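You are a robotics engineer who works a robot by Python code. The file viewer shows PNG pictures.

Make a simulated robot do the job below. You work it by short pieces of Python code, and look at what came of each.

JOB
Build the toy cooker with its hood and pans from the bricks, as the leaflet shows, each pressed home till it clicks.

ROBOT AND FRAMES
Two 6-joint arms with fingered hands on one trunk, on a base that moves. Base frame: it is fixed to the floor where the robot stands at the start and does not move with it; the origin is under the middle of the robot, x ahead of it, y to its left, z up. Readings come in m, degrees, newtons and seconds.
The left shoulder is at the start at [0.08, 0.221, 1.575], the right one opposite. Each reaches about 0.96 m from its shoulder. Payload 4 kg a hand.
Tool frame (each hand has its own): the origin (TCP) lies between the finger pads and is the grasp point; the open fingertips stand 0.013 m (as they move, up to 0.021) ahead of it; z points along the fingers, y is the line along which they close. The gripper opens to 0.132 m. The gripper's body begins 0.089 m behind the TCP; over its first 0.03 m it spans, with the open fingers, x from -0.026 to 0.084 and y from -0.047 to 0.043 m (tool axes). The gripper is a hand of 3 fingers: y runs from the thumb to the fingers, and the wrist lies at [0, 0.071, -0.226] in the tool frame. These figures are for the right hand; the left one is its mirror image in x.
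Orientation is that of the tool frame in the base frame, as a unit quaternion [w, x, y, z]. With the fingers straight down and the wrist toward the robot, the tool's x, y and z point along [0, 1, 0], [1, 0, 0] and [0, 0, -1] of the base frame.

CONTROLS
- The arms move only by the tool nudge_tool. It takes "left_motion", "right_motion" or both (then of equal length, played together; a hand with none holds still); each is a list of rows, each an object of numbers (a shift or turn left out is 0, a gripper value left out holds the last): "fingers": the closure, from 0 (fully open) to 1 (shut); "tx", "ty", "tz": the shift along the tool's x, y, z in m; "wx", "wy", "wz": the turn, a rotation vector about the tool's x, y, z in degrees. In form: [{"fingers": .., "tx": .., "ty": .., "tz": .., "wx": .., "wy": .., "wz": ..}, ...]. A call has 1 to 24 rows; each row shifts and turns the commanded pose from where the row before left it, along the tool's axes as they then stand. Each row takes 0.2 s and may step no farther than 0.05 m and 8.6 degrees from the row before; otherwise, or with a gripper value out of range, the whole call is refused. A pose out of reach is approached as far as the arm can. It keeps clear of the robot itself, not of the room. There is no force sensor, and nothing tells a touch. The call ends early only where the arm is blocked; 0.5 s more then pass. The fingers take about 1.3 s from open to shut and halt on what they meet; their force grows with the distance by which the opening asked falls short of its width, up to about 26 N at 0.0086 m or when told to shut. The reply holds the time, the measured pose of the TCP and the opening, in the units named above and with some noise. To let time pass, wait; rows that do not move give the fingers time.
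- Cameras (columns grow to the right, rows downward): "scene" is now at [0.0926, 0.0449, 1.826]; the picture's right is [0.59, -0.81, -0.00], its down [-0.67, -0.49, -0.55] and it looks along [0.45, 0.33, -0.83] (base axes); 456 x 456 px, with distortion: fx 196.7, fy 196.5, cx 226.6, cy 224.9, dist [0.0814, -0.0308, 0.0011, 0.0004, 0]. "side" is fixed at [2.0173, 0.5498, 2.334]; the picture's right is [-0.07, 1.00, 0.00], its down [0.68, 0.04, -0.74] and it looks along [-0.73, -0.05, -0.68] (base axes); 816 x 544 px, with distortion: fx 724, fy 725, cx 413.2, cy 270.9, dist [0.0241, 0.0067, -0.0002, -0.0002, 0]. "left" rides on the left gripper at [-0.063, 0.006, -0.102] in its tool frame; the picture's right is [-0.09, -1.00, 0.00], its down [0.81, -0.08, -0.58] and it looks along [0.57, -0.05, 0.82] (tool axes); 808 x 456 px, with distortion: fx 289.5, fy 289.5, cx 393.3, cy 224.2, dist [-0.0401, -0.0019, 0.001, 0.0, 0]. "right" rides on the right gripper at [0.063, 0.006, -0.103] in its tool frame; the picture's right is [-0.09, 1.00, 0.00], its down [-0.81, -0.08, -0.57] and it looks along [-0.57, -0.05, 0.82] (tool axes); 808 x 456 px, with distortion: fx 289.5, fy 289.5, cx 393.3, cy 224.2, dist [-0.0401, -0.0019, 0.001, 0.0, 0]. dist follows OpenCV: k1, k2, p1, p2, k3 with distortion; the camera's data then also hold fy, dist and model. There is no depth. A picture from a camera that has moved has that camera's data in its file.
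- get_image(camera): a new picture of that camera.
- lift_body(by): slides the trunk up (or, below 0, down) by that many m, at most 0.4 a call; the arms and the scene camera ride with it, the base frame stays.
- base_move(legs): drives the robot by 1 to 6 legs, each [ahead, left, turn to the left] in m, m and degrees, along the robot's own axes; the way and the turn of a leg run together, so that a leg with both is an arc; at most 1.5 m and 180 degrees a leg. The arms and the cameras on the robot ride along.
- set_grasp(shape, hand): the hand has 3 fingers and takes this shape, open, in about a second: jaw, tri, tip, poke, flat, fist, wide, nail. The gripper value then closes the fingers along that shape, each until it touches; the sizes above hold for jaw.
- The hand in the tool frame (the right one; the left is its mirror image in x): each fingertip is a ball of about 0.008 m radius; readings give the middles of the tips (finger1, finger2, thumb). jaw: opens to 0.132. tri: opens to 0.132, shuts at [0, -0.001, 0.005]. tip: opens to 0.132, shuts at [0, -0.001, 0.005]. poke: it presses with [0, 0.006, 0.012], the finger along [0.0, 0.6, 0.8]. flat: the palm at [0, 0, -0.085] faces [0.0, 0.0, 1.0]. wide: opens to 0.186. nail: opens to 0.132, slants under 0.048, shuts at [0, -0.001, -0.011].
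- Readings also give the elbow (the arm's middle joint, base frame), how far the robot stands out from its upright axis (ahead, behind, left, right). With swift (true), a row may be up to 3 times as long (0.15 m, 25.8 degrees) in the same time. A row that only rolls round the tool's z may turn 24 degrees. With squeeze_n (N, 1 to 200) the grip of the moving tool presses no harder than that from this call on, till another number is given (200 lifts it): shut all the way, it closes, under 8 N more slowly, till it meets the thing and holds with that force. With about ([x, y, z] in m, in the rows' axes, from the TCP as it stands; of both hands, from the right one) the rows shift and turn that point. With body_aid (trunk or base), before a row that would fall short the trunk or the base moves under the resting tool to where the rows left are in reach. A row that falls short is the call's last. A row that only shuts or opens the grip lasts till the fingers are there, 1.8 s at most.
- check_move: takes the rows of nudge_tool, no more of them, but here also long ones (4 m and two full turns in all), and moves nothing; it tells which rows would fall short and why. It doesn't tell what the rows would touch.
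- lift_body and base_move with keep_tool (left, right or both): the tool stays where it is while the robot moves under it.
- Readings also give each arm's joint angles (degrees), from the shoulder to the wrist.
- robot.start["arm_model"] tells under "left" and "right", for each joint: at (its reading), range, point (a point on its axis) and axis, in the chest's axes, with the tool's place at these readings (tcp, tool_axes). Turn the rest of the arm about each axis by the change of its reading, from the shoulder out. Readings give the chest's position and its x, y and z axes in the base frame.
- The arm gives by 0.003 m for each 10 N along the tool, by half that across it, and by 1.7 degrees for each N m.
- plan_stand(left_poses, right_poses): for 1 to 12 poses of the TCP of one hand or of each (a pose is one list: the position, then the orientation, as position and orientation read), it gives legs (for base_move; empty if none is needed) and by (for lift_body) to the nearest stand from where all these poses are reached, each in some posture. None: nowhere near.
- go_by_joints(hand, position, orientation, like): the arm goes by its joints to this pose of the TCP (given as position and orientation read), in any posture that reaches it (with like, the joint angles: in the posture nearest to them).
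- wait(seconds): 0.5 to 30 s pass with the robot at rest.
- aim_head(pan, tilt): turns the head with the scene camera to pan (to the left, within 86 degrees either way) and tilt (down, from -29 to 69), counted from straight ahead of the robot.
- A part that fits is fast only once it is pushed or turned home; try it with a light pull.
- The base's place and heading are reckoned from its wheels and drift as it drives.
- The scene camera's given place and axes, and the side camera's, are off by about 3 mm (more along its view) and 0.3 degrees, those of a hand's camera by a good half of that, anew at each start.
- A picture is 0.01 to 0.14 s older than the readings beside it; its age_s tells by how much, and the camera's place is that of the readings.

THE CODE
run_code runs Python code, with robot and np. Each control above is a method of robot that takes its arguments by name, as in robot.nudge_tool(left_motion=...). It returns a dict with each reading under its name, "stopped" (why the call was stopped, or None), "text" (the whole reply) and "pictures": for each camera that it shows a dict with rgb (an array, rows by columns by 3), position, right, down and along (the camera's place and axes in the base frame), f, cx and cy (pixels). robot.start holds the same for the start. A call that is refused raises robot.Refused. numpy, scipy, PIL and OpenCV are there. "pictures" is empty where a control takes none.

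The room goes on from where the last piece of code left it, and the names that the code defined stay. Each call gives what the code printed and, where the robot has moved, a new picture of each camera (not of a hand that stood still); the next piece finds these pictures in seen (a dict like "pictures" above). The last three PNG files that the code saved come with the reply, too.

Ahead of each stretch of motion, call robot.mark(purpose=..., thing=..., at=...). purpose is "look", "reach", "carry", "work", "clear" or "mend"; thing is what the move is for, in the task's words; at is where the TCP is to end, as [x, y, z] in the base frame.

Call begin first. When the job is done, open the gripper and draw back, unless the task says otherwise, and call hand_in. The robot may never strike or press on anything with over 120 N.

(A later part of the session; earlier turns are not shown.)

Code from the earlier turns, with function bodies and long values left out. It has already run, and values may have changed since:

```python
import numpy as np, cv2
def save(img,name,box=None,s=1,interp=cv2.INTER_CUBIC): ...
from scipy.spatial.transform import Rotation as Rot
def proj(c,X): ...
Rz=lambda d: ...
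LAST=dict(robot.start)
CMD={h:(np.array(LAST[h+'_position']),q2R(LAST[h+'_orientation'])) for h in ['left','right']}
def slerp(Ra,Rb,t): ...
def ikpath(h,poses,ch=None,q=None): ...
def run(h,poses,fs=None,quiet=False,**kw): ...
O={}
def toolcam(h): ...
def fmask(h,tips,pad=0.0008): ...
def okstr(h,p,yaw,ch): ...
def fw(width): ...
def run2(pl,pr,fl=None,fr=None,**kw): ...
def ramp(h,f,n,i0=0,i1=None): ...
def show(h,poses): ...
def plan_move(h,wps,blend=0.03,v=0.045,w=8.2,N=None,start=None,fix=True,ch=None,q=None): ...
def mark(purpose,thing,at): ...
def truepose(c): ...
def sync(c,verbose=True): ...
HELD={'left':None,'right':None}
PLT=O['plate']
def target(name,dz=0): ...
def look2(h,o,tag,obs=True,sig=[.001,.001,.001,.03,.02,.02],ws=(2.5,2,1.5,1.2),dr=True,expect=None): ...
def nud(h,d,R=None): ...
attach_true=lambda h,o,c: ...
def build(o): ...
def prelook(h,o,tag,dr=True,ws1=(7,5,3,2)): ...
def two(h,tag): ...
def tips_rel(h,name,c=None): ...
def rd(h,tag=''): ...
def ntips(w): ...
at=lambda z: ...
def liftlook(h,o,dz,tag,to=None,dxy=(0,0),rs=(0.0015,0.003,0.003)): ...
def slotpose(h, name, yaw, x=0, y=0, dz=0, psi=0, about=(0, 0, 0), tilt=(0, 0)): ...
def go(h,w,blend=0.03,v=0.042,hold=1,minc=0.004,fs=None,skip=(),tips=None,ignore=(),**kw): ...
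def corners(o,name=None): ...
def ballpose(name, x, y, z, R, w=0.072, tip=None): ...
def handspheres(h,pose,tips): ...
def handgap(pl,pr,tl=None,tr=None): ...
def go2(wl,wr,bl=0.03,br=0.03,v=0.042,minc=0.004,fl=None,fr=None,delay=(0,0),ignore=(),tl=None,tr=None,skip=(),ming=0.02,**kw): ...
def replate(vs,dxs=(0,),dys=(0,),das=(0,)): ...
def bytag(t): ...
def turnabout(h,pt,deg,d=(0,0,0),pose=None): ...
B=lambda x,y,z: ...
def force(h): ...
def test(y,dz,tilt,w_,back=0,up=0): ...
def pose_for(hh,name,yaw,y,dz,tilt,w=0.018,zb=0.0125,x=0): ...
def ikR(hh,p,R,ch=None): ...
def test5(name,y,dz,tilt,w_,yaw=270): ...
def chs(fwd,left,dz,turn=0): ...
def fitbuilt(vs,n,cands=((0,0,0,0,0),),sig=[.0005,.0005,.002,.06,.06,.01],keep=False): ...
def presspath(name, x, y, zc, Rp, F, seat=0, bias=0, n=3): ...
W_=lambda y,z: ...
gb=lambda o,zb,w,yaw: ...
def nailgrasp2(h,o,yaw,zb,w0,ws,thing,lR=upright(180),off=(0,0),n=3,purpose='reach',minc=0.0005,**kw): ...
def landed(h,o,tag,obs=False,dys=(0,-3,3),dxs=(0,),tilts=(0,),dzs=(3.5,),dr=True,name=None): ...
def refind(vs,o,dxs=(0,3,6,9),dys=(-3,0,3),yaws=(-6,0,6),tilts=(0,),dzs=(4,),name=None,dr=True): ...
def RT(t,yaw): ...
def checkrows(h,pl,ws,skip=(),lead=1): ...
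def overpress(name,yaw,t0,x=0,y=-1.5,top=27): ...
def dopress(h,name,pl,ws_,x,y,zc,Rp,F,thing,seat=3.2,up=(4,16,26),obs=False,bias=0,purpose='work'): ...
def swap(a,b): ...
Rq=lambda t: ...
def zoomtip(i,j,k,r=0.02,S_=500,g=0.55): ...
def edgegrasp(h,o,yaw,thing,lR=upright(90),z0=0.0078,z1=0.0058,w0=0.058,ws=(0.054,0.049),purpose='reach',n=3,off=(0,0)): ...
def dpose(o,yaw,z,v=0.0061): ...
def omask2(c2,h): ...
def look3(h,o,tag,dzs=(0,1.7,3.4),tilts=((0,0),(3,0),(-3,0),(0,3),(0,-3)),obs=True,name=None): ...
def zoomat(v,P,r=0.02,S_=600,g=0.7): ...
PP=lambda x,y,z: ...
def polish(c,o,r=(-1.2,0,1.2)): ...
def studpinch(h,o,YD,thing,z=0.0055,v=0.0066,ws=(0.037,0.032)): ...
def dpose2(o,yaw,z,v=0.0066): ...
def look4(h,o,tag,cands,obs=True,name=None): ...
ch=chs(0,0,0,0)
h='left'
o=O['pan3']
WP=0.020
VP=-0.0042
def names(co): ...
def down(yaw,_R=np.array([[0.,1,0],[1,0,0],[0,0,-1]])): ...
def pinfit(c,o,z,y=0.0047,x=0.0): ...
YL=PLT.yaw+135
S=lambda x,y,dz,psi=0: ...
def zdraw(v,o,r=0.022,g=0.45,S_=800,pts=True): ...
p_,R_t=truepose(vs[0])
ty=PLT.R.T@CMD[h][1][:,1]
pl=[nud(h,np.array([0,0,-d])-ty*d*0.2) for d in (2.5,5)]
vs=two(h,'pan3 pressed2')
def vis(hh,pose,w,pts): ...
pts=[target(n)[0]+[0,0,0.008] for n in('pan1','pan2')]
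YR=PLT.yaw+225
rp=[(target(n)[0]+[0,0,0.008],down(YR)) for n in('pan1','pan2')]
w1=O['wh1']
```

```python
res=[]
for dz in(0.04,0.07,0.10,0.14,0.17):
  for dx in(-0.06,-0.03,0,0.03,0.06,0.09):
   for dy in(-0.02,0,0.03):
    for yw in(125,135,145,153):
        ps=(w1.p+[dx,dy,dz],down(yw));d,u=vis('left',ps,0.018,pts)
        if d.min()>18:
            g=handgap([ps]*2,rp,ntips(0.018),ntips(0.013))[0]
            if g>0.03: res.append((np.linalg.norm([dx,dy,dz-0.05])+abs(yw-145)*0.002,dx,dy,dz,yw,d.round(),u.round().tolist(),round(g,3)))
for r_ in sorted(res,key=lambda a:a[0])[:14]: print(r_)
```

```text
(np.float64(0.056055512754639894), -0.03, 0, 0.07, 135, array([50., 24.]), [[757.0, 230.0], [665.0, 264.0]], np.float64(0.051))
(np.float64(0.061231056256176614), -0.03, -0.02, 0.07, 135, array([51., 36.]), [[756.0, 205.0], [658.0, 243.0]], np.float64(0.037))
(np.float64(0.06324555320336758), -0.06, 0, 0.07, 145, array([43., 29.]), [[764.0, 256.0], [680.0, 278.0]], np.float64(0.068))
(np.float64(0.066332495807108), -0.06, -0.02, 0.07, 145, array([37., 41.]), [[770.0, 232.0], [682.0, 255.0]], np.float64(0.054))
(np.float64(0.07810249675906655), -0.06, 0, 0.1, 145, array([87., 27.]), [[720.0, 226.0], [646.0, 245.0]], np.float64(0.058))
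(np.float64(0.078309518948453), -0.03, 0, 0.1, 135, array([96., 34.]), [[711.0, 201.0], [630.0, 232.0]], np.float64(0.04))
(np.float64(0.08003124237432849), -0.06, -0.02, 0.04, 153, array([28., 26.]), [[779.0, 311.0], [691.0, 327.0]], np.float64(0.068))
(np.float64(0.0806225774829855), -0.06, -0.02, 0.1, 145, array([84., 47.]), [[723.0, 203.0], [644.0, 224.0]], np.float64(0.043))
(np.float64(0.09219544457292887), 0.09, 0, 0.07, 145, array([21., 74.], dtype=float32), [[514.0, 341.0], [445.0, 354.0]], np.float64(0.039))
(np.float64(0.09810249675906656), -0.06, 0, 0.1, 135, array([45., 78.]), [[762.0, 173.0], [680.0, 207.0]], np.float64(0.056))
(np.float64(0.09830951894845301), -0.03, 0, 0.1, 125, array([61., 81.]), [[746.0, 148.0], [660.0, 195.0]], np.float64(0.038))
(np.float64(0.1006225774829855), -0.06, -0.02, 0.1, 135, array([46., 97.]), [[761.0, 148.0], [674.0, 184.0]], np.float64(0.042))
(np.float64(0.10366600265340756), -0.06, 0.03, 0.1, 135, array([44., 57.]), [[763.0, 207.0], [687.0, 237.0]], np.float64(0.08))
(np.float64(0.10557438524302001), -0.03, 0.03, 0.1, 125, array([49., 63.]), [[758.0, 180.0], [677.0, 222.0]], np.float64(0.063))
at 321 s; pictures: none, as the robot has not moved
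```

```python
build(O['pan3']);HELD['left']=None
p_,R_t=truepose(vs[0]);pc,Rcmd=CMD['left'];print('true-cmd',(p_-pc)*1000)
base=np.r_[pc[:2]+(PLT.R@ty)[:2]*0.001,p_[2]]
rel_=[(np.r_[pc[:2],p_[2]-0.007],Rcmd),(base+[0,0,0.0012],Rcmd),(base+[0,0,0.0022],Rcmd),(base+[0,0,0.003],Rcmd),(base+[0,0,0.014],Rcmd)]
OBSL=(w1.p+[-0.035,0,0.09],down(135))
pl=rel_+plan_move('left',[(base+[-0.004,0.015,0.034],Rcmd),OBSL],start=rel_[-1],v=0.04)
fl=[None,None,fw(0.019),fw(0.021)]+[None]*(len(pl)-4)
o=O['pan1'];hv=dpose(o,o.yaw+135,0.034,VP)
pr=plan_move('right',[(hv[0]+[-0.004,-0.008,0.02],slerp(CMD['right'][1],hv[1],0.8)),hv],v=0.02,w=6)
n=max(len(pl),len(pr))+1;pl+=[pl[-1]]*(n-len(pl));fl+=[None]*(n-len(fl));pr+=[pr[-1]]*(n-len(pr));fr=ramp('right',fw(WP),n,0,7)
show('left',pl);show('right',pr);c1=checkrows('left',pl[4:],[0.021]*(n-4));c2=checkrows('right',pr,[0.132*(1-f) for f in fr]);print(handgap(pl,pr),n)
if c1>0.003 and c2>0.005:
    mark('reach','black round plate',hv[0]);run2(pl,pr,fl,fr);h='right';c=prelook(h,o,'pan1 hover')
```

```text
true-cmd [ 0.6054 -0.745  15.0498]
left 11 rows; max err 0.0000 q4 min 85 q6 min -69.2 q7 [148. 150.] bad rows [] z min 0.940
right 11 rows; max err 0.0000 q4 min 59 q6 min -74.0 q7 [112. 152.] bad rows [] z min 0.925
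rows clear: pan3 9.9 T0.0.00@0 w21 | cream2 16.3 T0.0.00@0 w21 | b4 22.7 T0.0.00@0 w21 | win1 23.4 f0.0.00@0 w21 ik 1e-05
rows clear: pan1 25.6 T0.0.00@7 w20 | mat 36.2 T0.0.00@7 w20 | pan2 58.9 T0.0.00@7 w20 | cream1 89.0 f1.1.00@7 w20 ik 1e-05
(np.float64(0.13452287883507358), 5) 11
left t=323.4 pos [0.5414 0.3239 0.9826] err mm [ 1.6 -0.5  1.3] rot err [ 0.19 -0.17  0.28] grip 0.0206 q [-28.7, -6.0, 0.0, 110.9, 18.7, -69.2, 150.8] chest z 1.5356 stopped None
right t=323.4 pos [0.8407 0.1468 0.9266] err mm [-0.9  0.8  1.3] rot err [-0.17 -0.3   0.21] grip 0.0197 q [3.9, 23.9, 0.0, 63.3, 17.5, -50.2, 151.9] chest z 1.5356 stopped None
pan1 hover/pan1:121/127 0.35 |
pan1 [0.838  0.1431 0.8913] yaw 75.02 moved mm [ 0.1 -0.9  0. ] deg 0.9 dl [-0.6 -1.1  1.   1.  -0.6  0. ]
true-cmd mm [-0.66  0.45  0.51] deg [-0.11 -0.27  0.18] | true-meas [ 0.24 -0.3  -0.83]
at 323 s; pictures: scene, right, left, side, a.png
```

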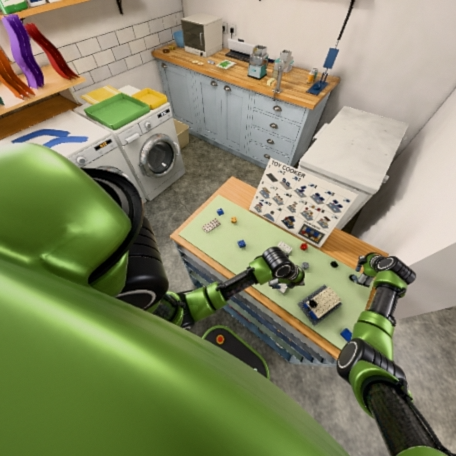

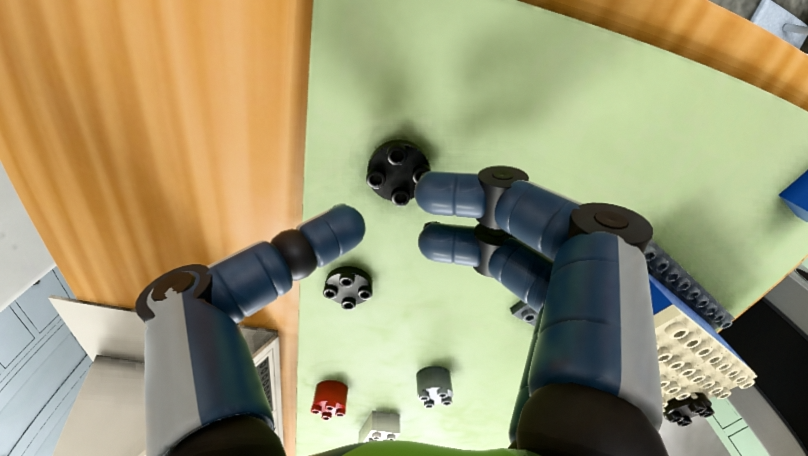

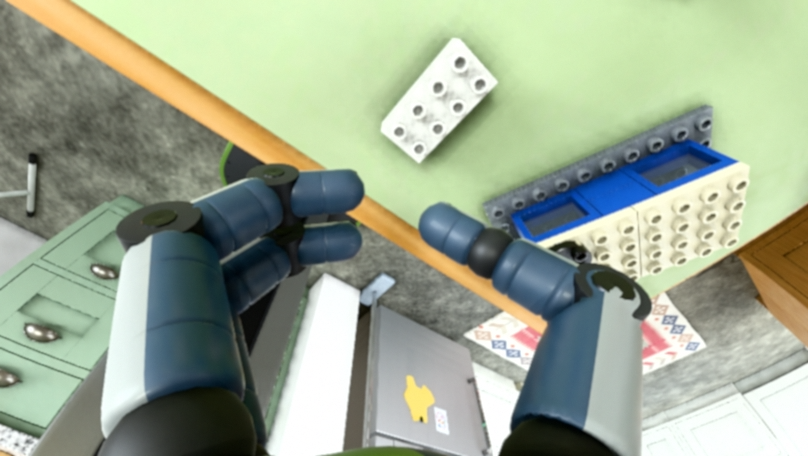

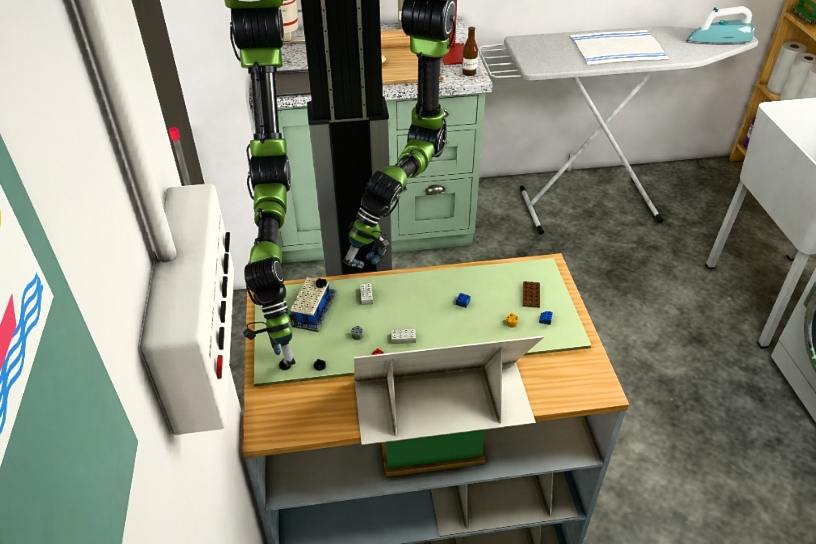

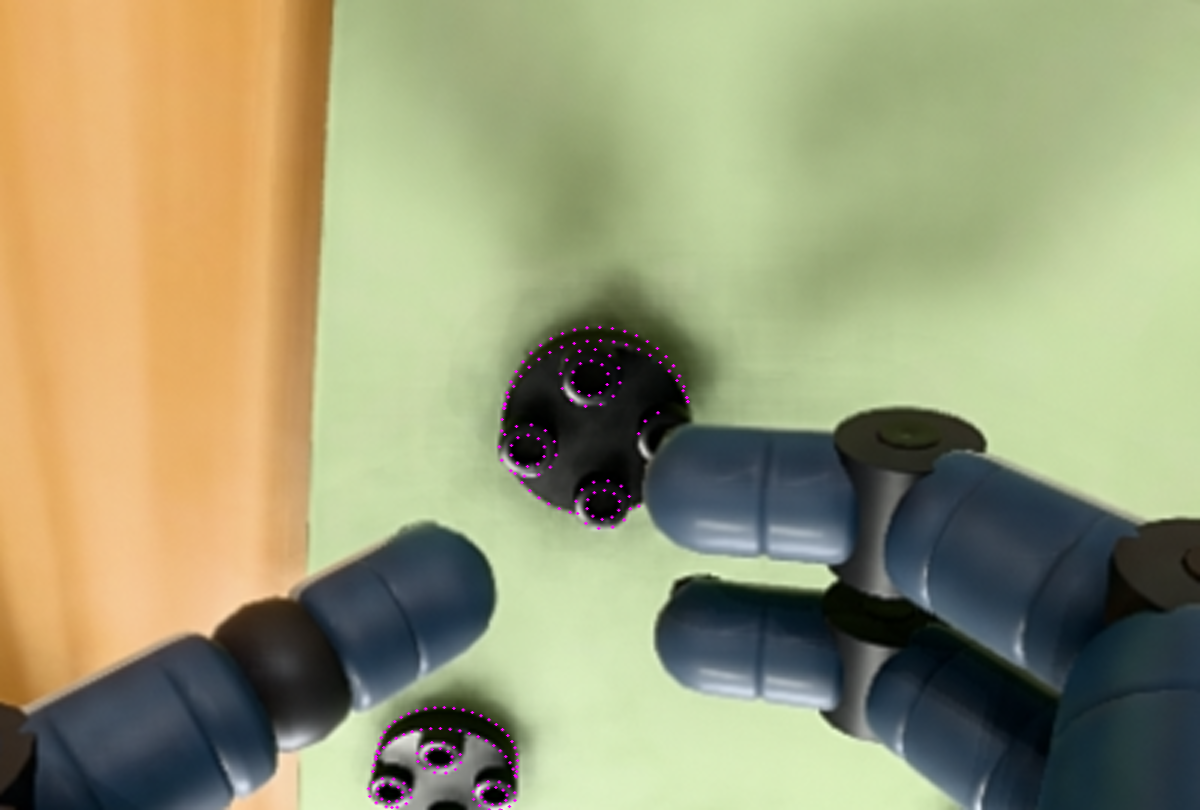

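```python
YD=o.yaw+135
studpinch(h,o,YD,'black round plate',z=0.0057,v=-0.0046,ws=(0.014,0.0065))
if 0.0095<LAST[h+'_grip_width']<0.0145:
    c=liftlook(h,o,0.03,'pan1 lifted',to=('black round plate',target('pan1')[0]+[0,0,0.006]),dxy=(-0.006,0.002))
    pinfit(c,o,0.0058);save(zdraw(c,o,g=0.7),'a.png')
```

```text
closed t 325.90 w 12.8 err(tool) [ 0.1 -0.  -0.4] z above mat 6.1 [[12.1, 14.0, -11.1], [-11.5, 14.0, -11.5], [-0.4, -14.0, -12.8]]
lifted t 327.00 w 12.8 err(tool) [ 0.8  0.9 -2.4] z above mat 38.1 [[12.1, 14.0, -11.1], [-11.5, 14.0, -11.5], [-0.4, -14.0, -12.8]]
pan1 lifted/pan1:64/72 0.24 |
pan1 in tool mm [-1.59  3.97  6.91] z-axis tilt [ 0.83 -0.43] yaw -135.46
score 0.60 above mat 29.6
tips in brick frame [array([-16.7,  -2.2,  18.1]), array([ 0.1, 14.4, 18.2]), array([ 11.9, -13.3,  19.9])] tool-cmd [0. 0. 0.]
pan1 lifted/pan1:61/71 0.40 |
pan1 in tool mm [-0.81  4.14  5.8 ] z-axis tilt [ 0.05 -0.05] yaw -135.15
at 327 s; pictures: scene, right, side, a.png
```

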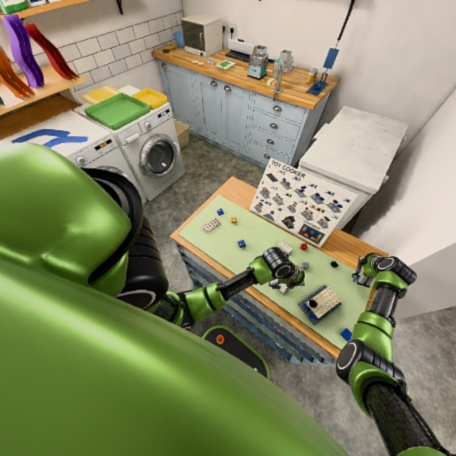

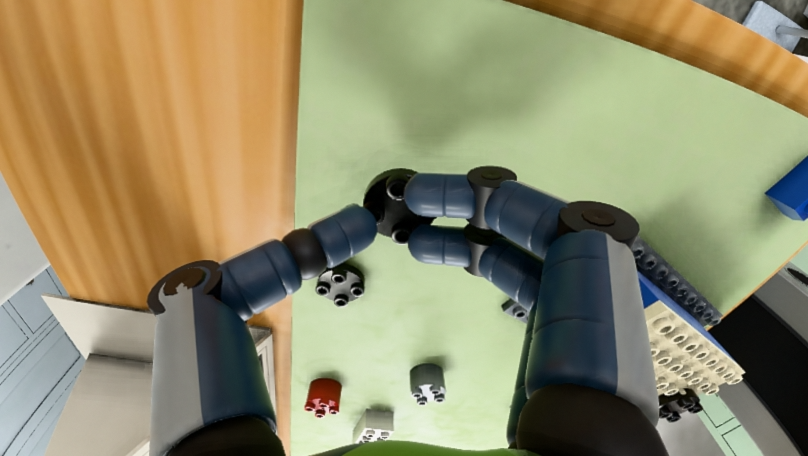

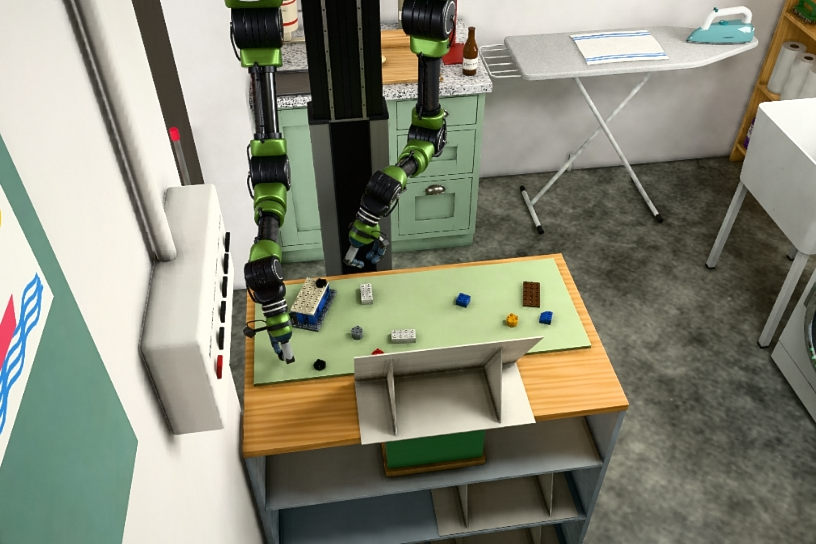

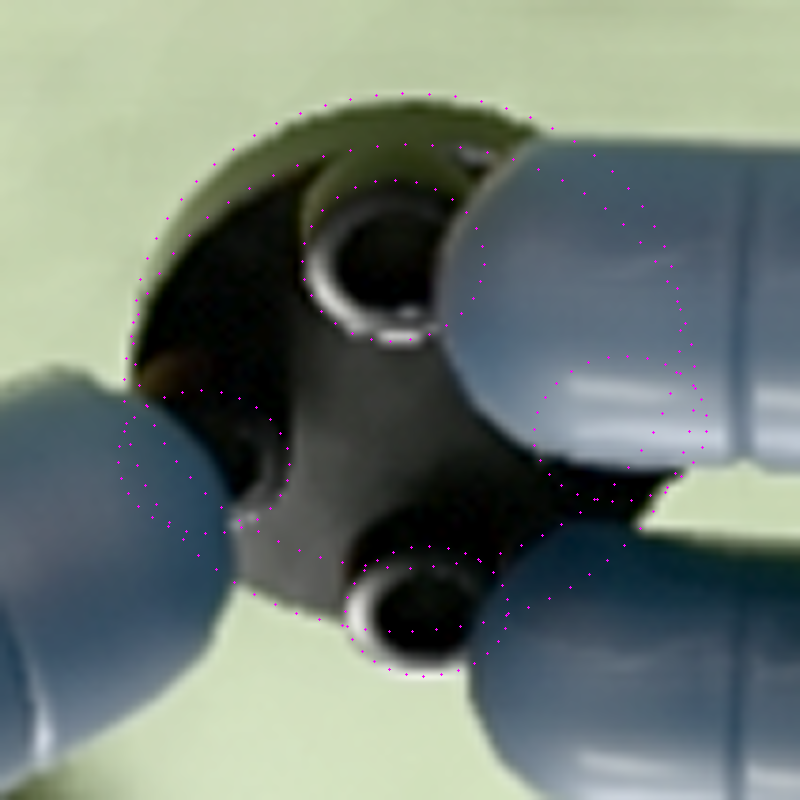

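```python
YL=PLT.yaw+225
hv=S(0,0,8.5);pa,Ra=CMD[h]
w=[(pa+[-0.03,0.008,0.05],slerp(Ra,hv[1],0.3)),(hv[0]+[0.025,-0.006,0.02],hv[1]),hv]
pl=plan_move(h,w);print(handgap([CMD['left']]*len(pl),pl))
ok=go(h,w,minc=0.003,v=0.035)
if ok: vs=look2(h,o,'pan1 hover slot',sig=[.001,.001,.001,.015,.015,.02])
```

```text
(np.float64(0.08063876411363814), 5)
right 8 rows; max err 0.0000 q4 min 69 q6 min -64.5 q7 [153. 160.] bad rows [] z min 0.943
clear mm: cream1 4.3 held@6.0 | win2 10.7 held@6.0 | b3 10.7 held@6.0 | L2 19.3 held@6.0
right t=328.8 pos [0.6846 0.186  0.9584] err mm [-0.1 -0.3  1.6] rot err [0.17 0.38 0.23] grip 0.0128 q [-4.1, 0.8, 0.0, 99.5, 13.4, -62.5, 159.5] chest z 1.535 stopped None
pan1 hover slot/pan1:58/70 0.34 | pan1 hover slot/plate:477/487 0.33 | pan1 hover slot obs/pan1:80/100 0.59 | pan1 hover slot obs/plate:376/420 0.33 |
ERR (array([-0.51,  0.83,  8.66]), array([-0.04,  0.53, -0.27])) sd [0.23 0.21 0.18] | plate [0.6305 0.1769 0.8913] -10.29 | tool-cmd (plate axes) [-0.66  0.16  0.29] in tool [-0.9   4.13  5.94]
at 329 s; pictures: scene, right, side, a.png
```

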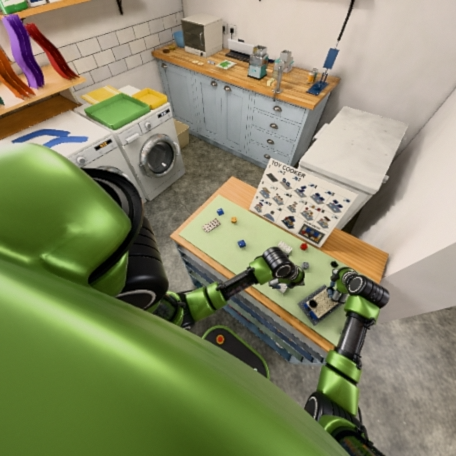

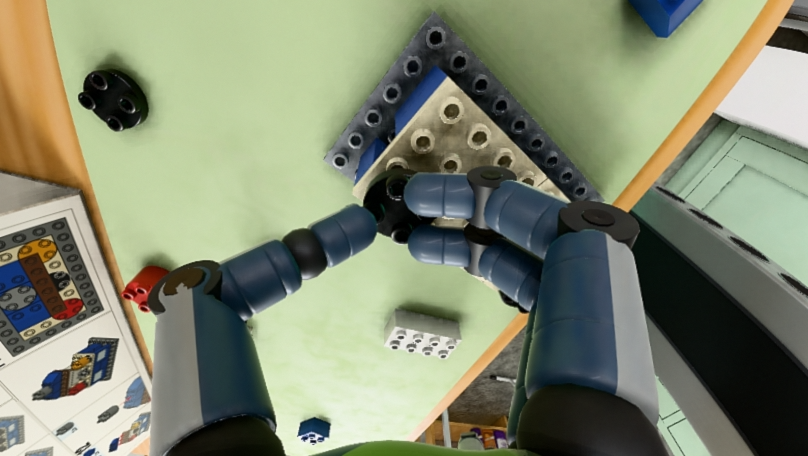

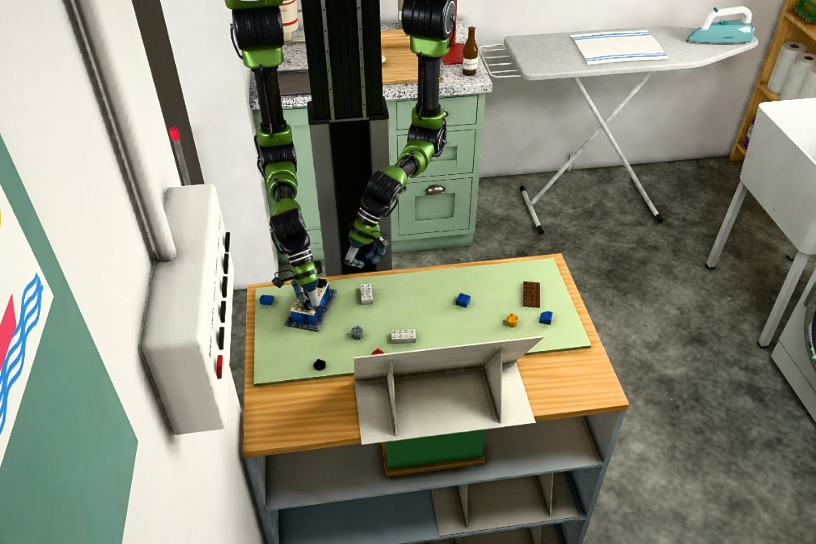

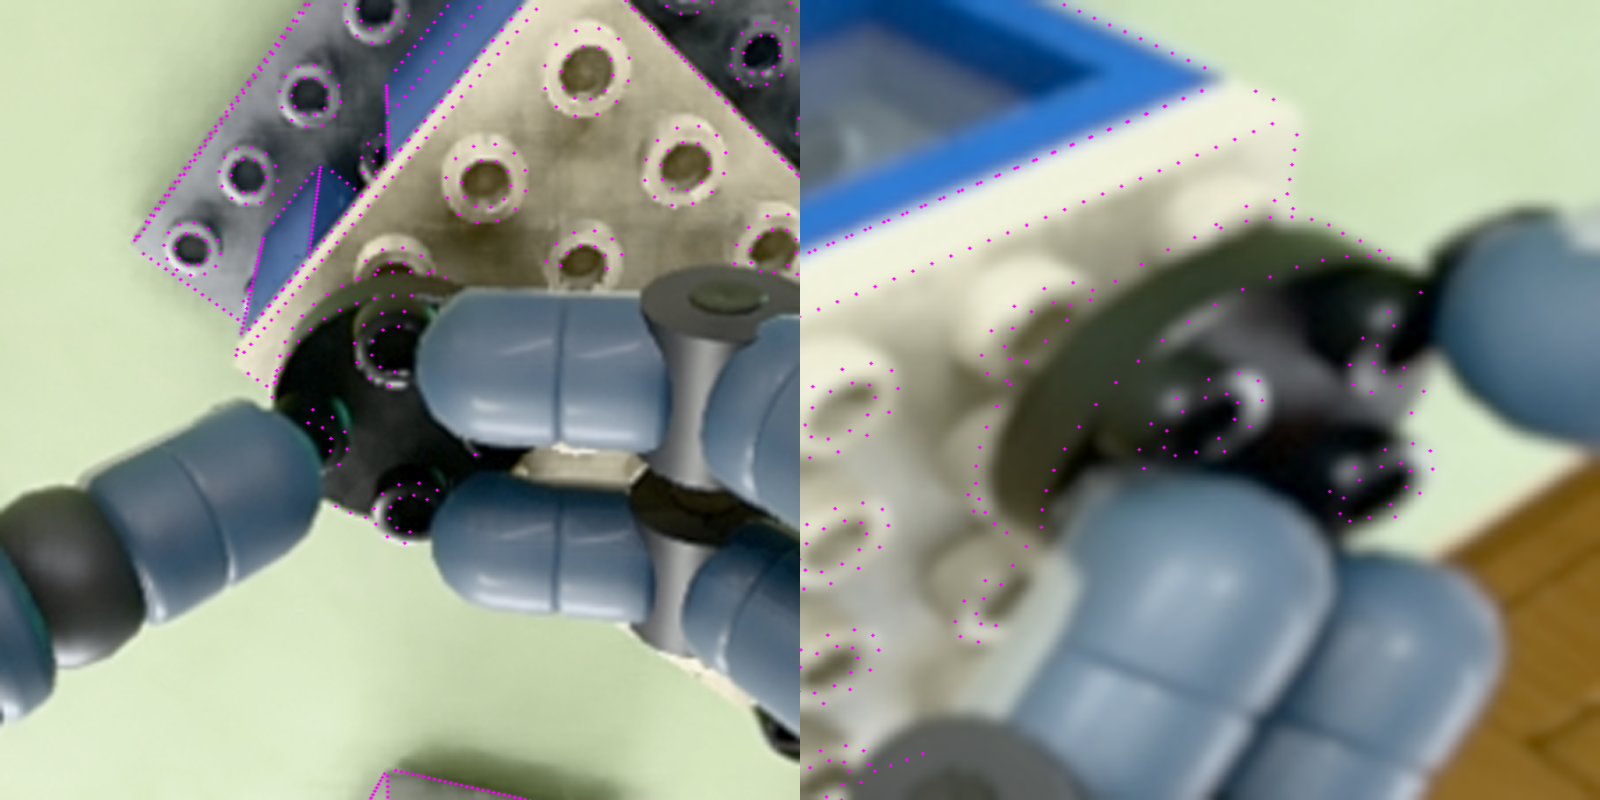

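```python
attach_true(h,o,vs[0]);sync(vs[0])
pl=[S(0,0,6.3),S(0,0,5.0),S(0,0,4.2),S(0,0,3.2)];run(h,pl,quiet=True);rd(h)
vs=look2(h,o,'pan1 set',sig=[.001,.001,.001,.015,.015,.02])
```

```text
true-cmd mm [-0.62  0.28  0.29] deg [0.13 0.27 0.15] | true-meas [-0.48  0.6  -1.34]
 t 330.40 w 12.7 err(tool) [-0.9  0.1 -0.9] z above mat 61.2 [[12.1, 14.0, -11.1], [-11.5, 14.0, -11.5], [-0.4, -14.0, -12.8]]
pan1 set/pan1:55/68 0.33 | pan1 set/plate:459/468 0.36 | pan1 set obs/pan1:76/92 0.56 | pan1 set obs/plate:377/420 0.40 |
ERR (array([0.05, 0.27, 3.59]), array([-0.05,  0.01, -0.12])) sd [0.24 0.22 0.19] | plate [0.6304 0.1768 0.8913] -10.42 | tool-cmd (plate axes) [-0.06 -0.07  0.46] in tool [-0.89  4.02  6.  ]
at 330 s; pictures: scene, right, side, a.png
```

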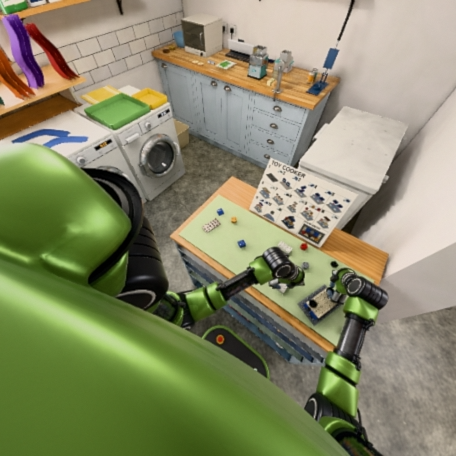

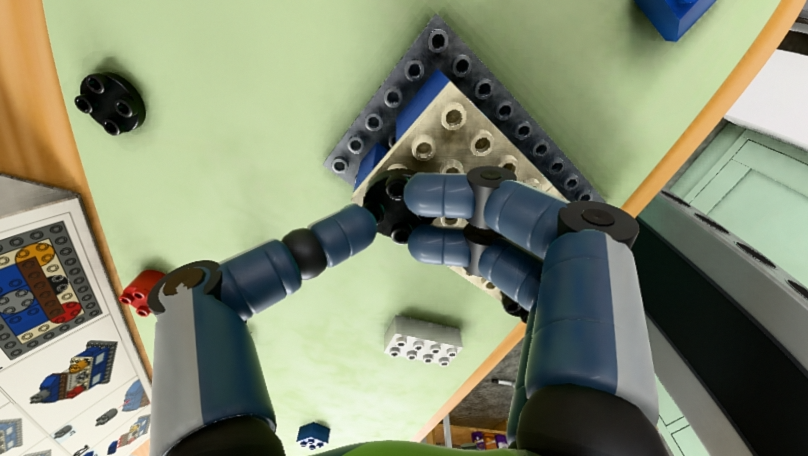

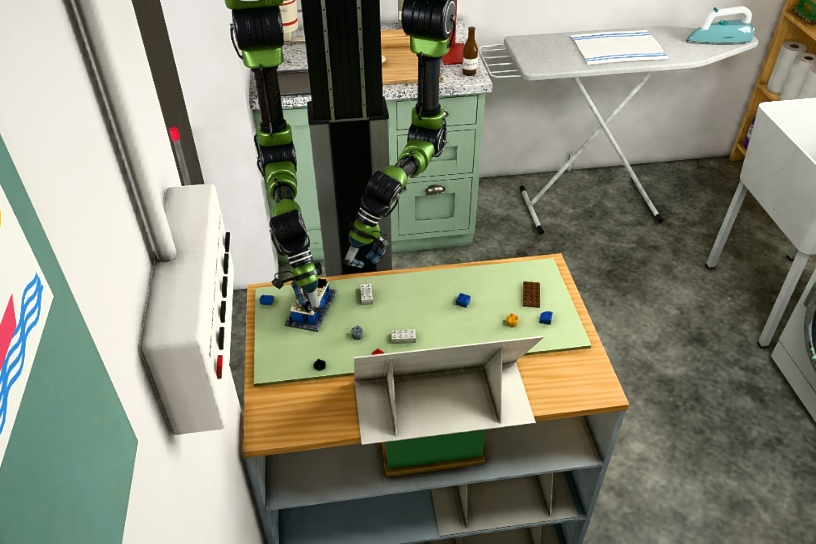

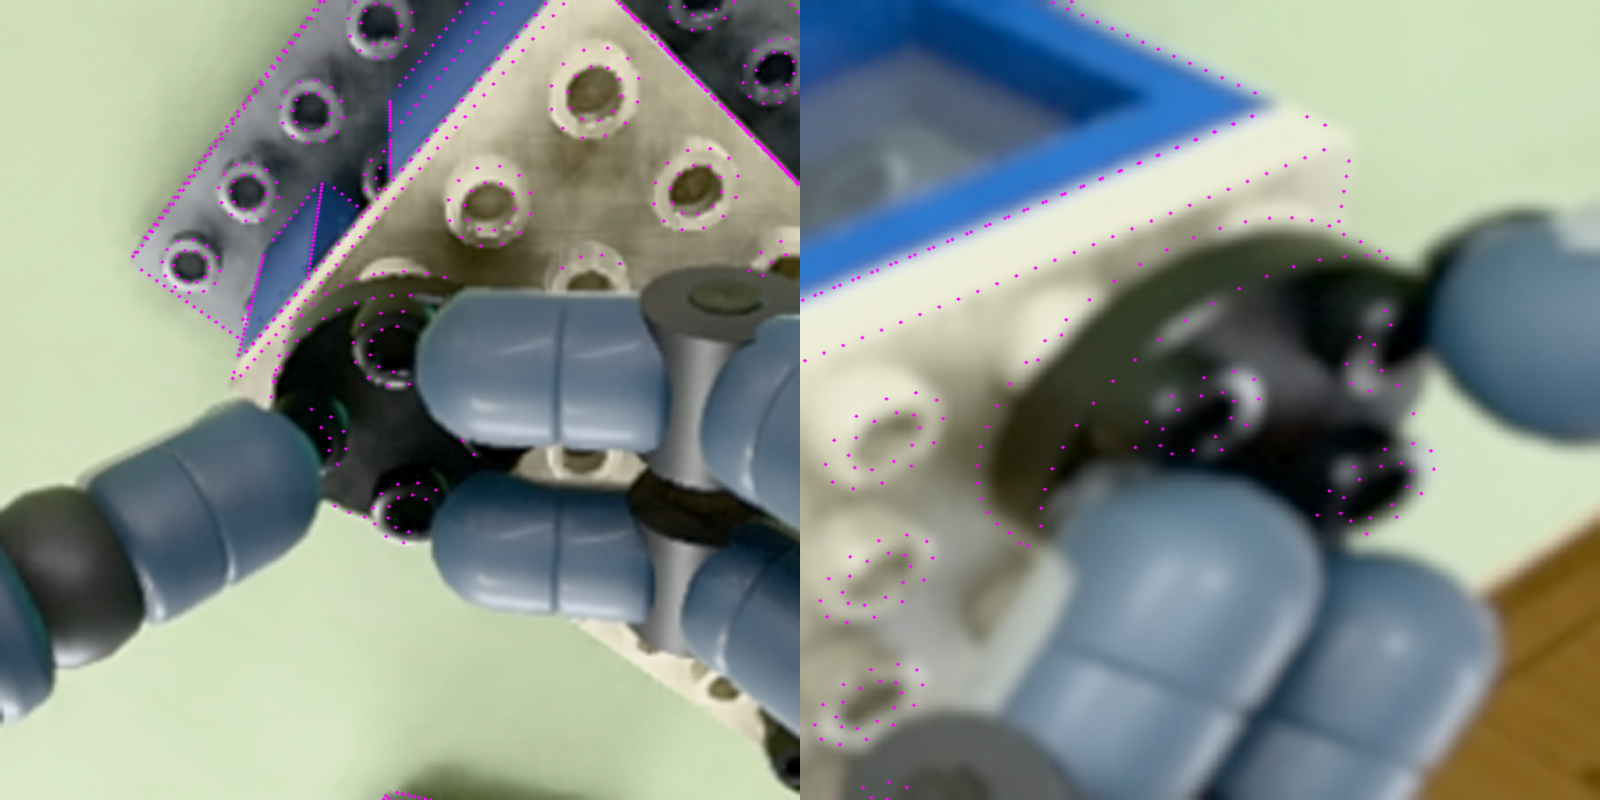

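```python
def pinpress(h,o,thing,depth=17.2,back=1.0,start=3.2,view=True):
    ty=CMD[h][1][:,1];p0_,Rq=CMD[h];pl=[(p0_-np.array([0,0,(start+depth)*t/1000])-ty*back*t*t/1000,Rq) for t in (0.2,0.45,0.7,0.9,1.0)]
    mark('work',thing,pl[-1][0]);run(h,pl,quiet=True);rd(h);print('F %.0f'%force(h))
    vs=two(h,o.name+' pressed');build(o);replate(vs);tips_rel(h,o.name,vs[0]);print('true-cmd',(PLT.R.T@(truepose(vs[0])[0]-CMD[h][0])*1000).round(1))
    fitbuilt(vs,o.name,[(0,0,0,0,0),(0,1.6,0,0,0),(0,3.2,0,0,0)],sig=[.0002,.0002,.003,.05,.05,.004])
    if view: save(np.concatenate([np.concatenate([zdraw(v,o,pts=q,S_=700,g=0.8,r=0.026) for v in vs],1) for q in (False,True)],0),'a.png')
    return vs
vs=pinpress(h,o,'black round plate')
```

```text
t 331.70 w 16.0 err(tool) [  0.3  -0.9 -14.9] z above mat 54.9 [[10.8, 15.2, -12.3], [-11.9, 15.1, -12.0], [0.5, -12.5, -14.7]]
F 50
search plate 0.5 [0.6305 0.1769 0.8913] -10.5
plate [0.6305 0.1768 0.8913] -10.39 score 0.55
tips rel slot [array([  0.9, -15.1,  15. ]), array([-15. ,   1.1,  14.5]), array([13.2, 11.7, 18. ])]
true-cmd [ 0.2  0.3 14.2]
  cand (0, 0, 0, 0, 0) (array([-0.01, -0.02,  0.09]), array([-0.04,  0.17, -0.  ])) score 0.79
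  cand (0, 1.6, 0, 0, 0) (array([-0.02, -0.03,  0.14]), array([-0.17,  0.3 , -0.  ])) score 0.79
  cand (0, 3.2, 0, 0, 0) (array([-0.01,  0.01,  3.06]), array([-0.65, -0.73, -0.  ])) score 0.18
best pan1 (array([-0.02, -0.03,  0.14]), array([-0.17,  0.3 , -0.  ]))
at 332 s; pictures: scene, right, side, a.png
```

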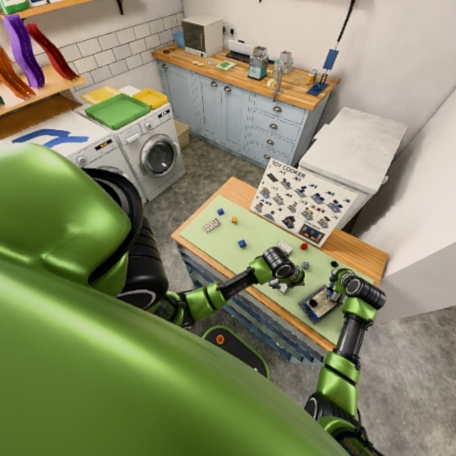

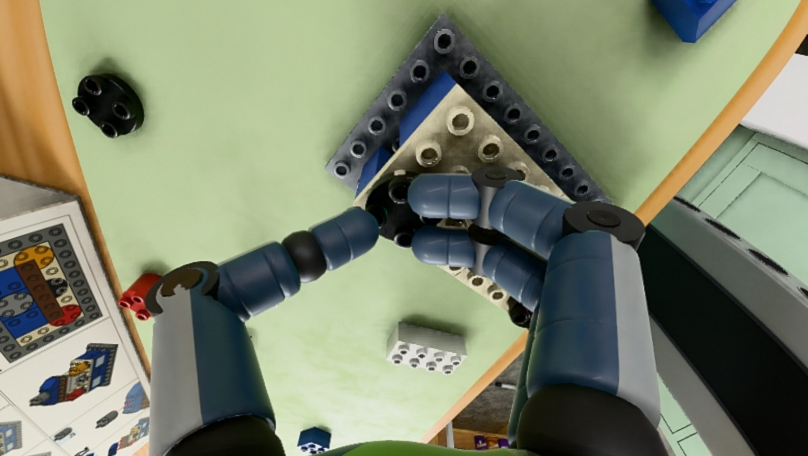

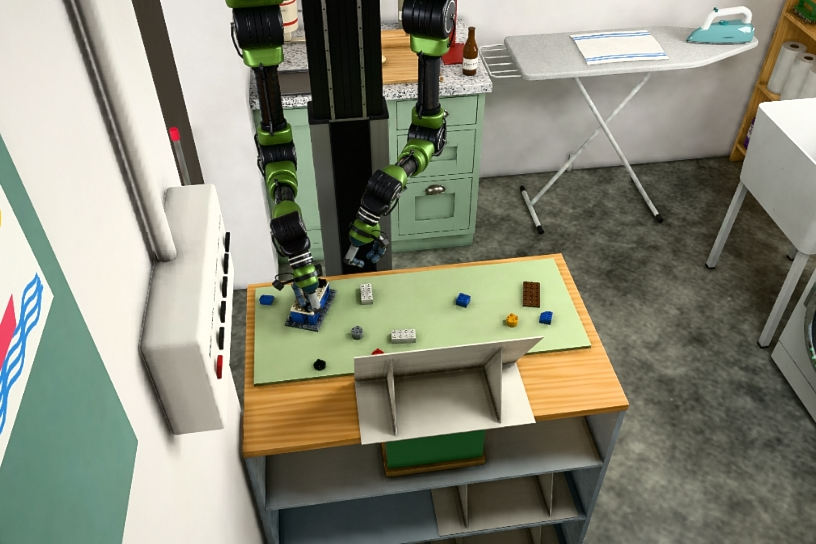

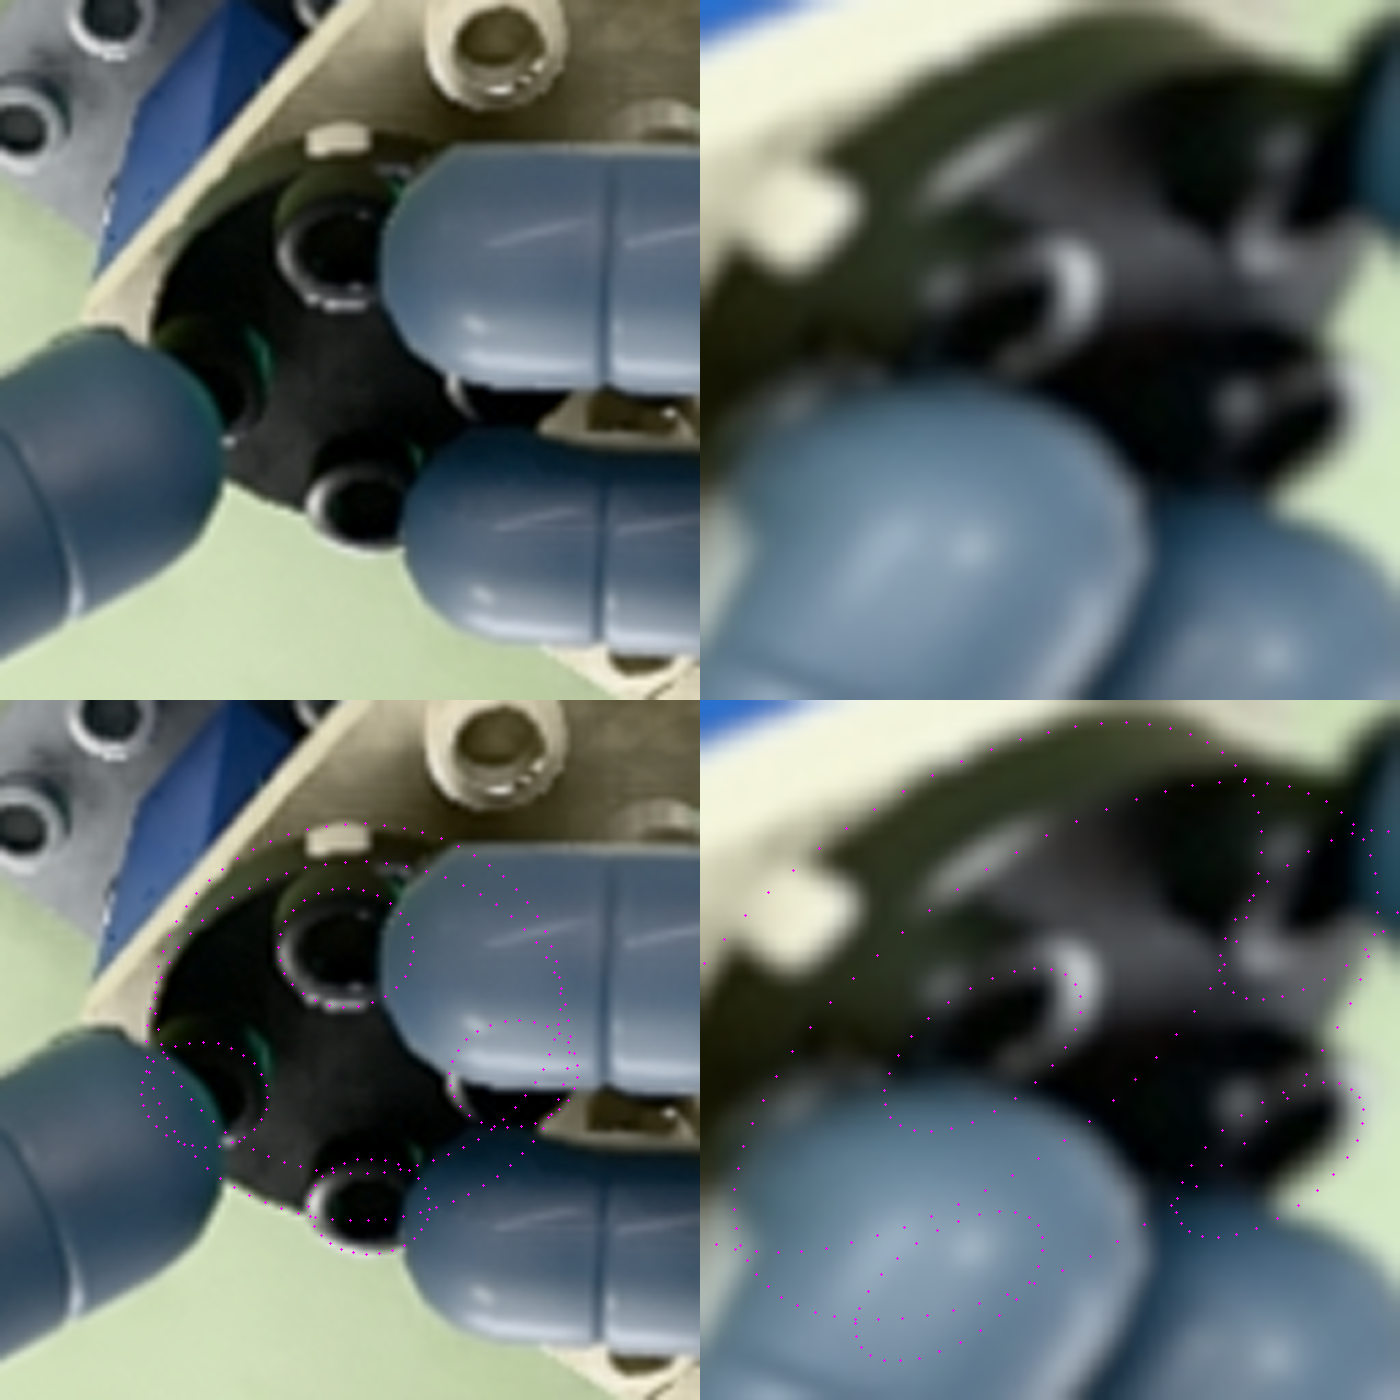

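```python
def release(h,c,w1_=0.019,w2_=0.021,up=0.014,back=1.0):
    p_,R_t=truepose(c);pc,Rq=CMD[h];base=np.r_[pc[:2]+Rq[:2,1]*back/1000,p_[2]];HELD[h]=None
    return [(np.r_[pc[:2],(p_[2]+pc[2])/2],Rq),(base+[0,0,0.0014],Rq),(base+[0,0,0.0026],Rq),(base+[0,0,0.0034],Rq),(base+[0,0,up],Rq)],[None,None,fw(w1_),fw(w2_),None]
o=O['pan2'];print(o.yaw,[okstr(h,o.p+[0.004,0.002,z],y,ch) for z in(0.006,0.034) for y in(203,205,207,209)])
rl,fl=release(h,vs[0])
YD=208;hv=dpose(o,YD,0.034,VP)
pl=rl+plan_move(h,[(rl[-1][0]+[0.03,0.008,0.012],rl[-1][1]),(hv[0]+[-0.03,-0.008,0.028],hv[1]),hv],start=rl[-1],v=0.038);pl+=[pl[-1]];fl+=[None]*(len(pl)-len(fl))
show(h,pl);c1=checkrows(h,pl[4:],[0.021]*(len(pl)-4));print(handgap([CMD['left']]*len(pl),pl))
if c1>0.003 and ikpath(h,pl)[1].max()<5e-4:
    mark('reach','black round plate',hv[0]);run(h,pl,fl);c=prelook(h,o,'pan2 hover')
```

```text
67.01045593317602 [' 203[ 49, -38, 172]X', ' 205[ 48, -38, 169] ', ' 207[ 48, -39, 165] ', ' 209[ 48, -39, 162] ', ' 203[ 56, -44, 172]X', ' 205[ 56, -44, 170] ', ' 207[ 56, -45, 166] ', ' 209[ 56, -45, 163] ']
right 12 rows; max err 0.0000 q4 min 54 q6 min -62.4 q7 [158. 165.] bad rows [] z min 0.925
rows clear: pan1 8.8 T0.0.00@0 w21 | cream1 15.2 T0.0.00@0 w21 | win2 21.5 T0.0.00@0 w21 | b3 22.3 f0.0.00@0 w21 ik 1e-05
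(np.float64(0.0764586235210355), 0)
right t=334.9 pos [0.836  0.2342 0.9258] err mm [-1.7 -0.4  0.5] rot err [ 0.18 -0.37 -0.01] grip 0.02 q [-5.3, 26.9, 0.0, 58.5, 9.6, -45.8, 165.1] chest z 1.5351 stopped None
pan2 hover/pan2:115/126 0.41 |
pan2 [0.8338 0.2326 0.8913] yaw 67.37 moved mm [-0.1  0.1 -0. ] deg 0.4 dl [-0.   0.2  0.6 -0.1 -0.3  0.1]
true-cmd mm [-1.37 -0.6  -0.8 ] deg [ 0.14 -0.27 -0.05] | true-meas [ 0.3  -0.24 -1.33]
at 335 s; pictures: scene, right, side, a.png
```

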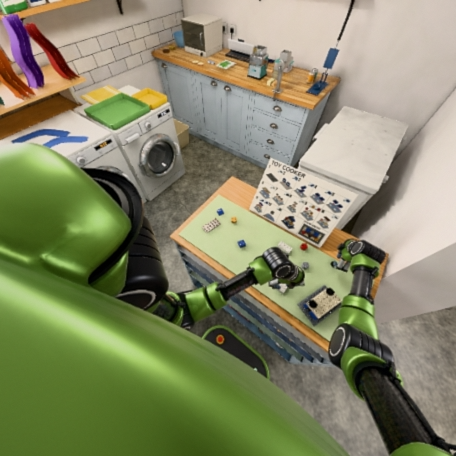

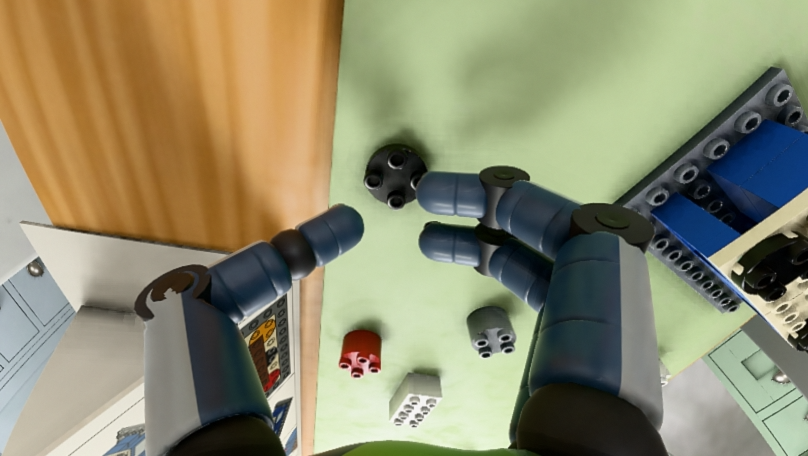

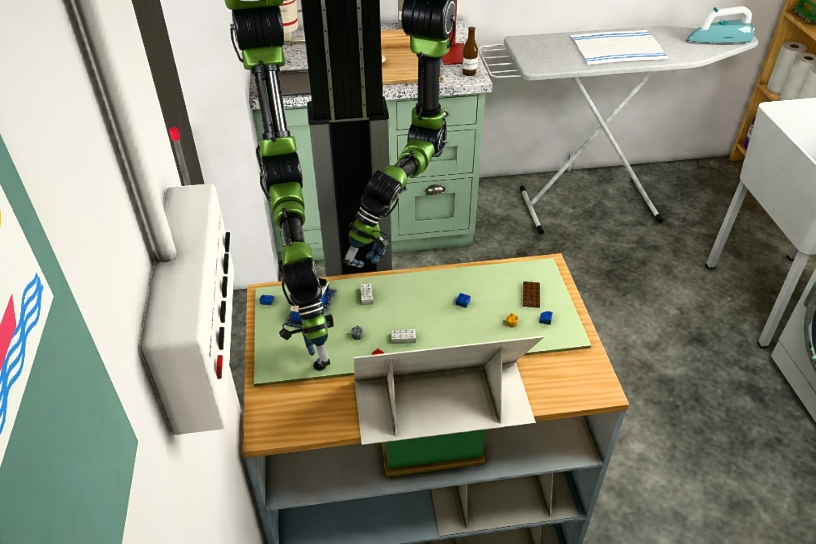

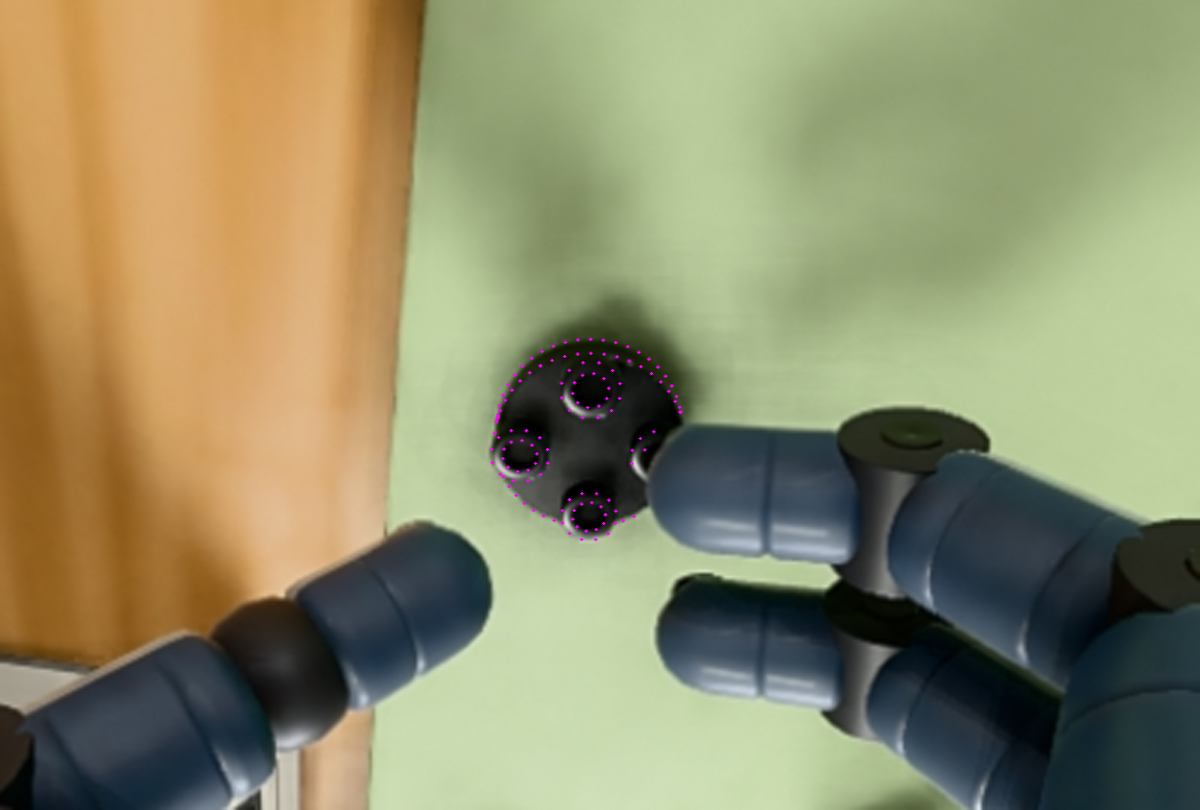

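```python
YD=206.3
studpinch(h,o,YD,'black round plate',z=0.0057,v=-0.0044,ws=(0.014,0.0065))
if 0.0095<LAST[h+'_grip_width']<0.0145:
    o.R=Rz(3)@o.R
    c=liftlook(h,o,0.03,'pan2 lifted',to=('black round plate',target('pan2')[0]+[0,0,0.006]),dxy=(-0.006,-0.002))
    pinfit(c,o,0.0058,y=0.0042);save(zdraw(c,o,g=0.7),'a.png')
```

```text
closed t 337.40 w 13.5 err(tool) [ 0.7 -0.6  0.1] z above mat 5.6 [[12.6, 13.6, -11.5], [-11.7, 13.8, -10.7], [0.1, -13.7, -13.4]]
lifted t 339.20 w 13.0 err(tool) [-0.3  0.3 -1.9] z above mat 37.6 [[12.6, 13.6, -11.5], [-11.7, 13.8, -10.7], [0.1, -13.7, -13.4]]
pan2 lifted/pan2:67/74 0.31 |
pan2 in tool mm [-0.33  3.95  6.76] z-axis tilt [ 0.02 -1.97] yaw -134.79
score 0.64 above mat 29.8
tips in brick frame [array([-16.4,  -1.9,  17.9]), array([ 0.6, 15.4, 17.1]), array([ 11.7, -12.2,  20.8])] tool-cmd [0. 0. 0.]
pan2 lifted/pan2:69/73 0.48 |
pan2 in tool mm [0.31 4.01 5.83] z-axis tilt [-0.02 -0.09] yaw -134.80
at 339 s; pictures: scene, right, side, a.png
```

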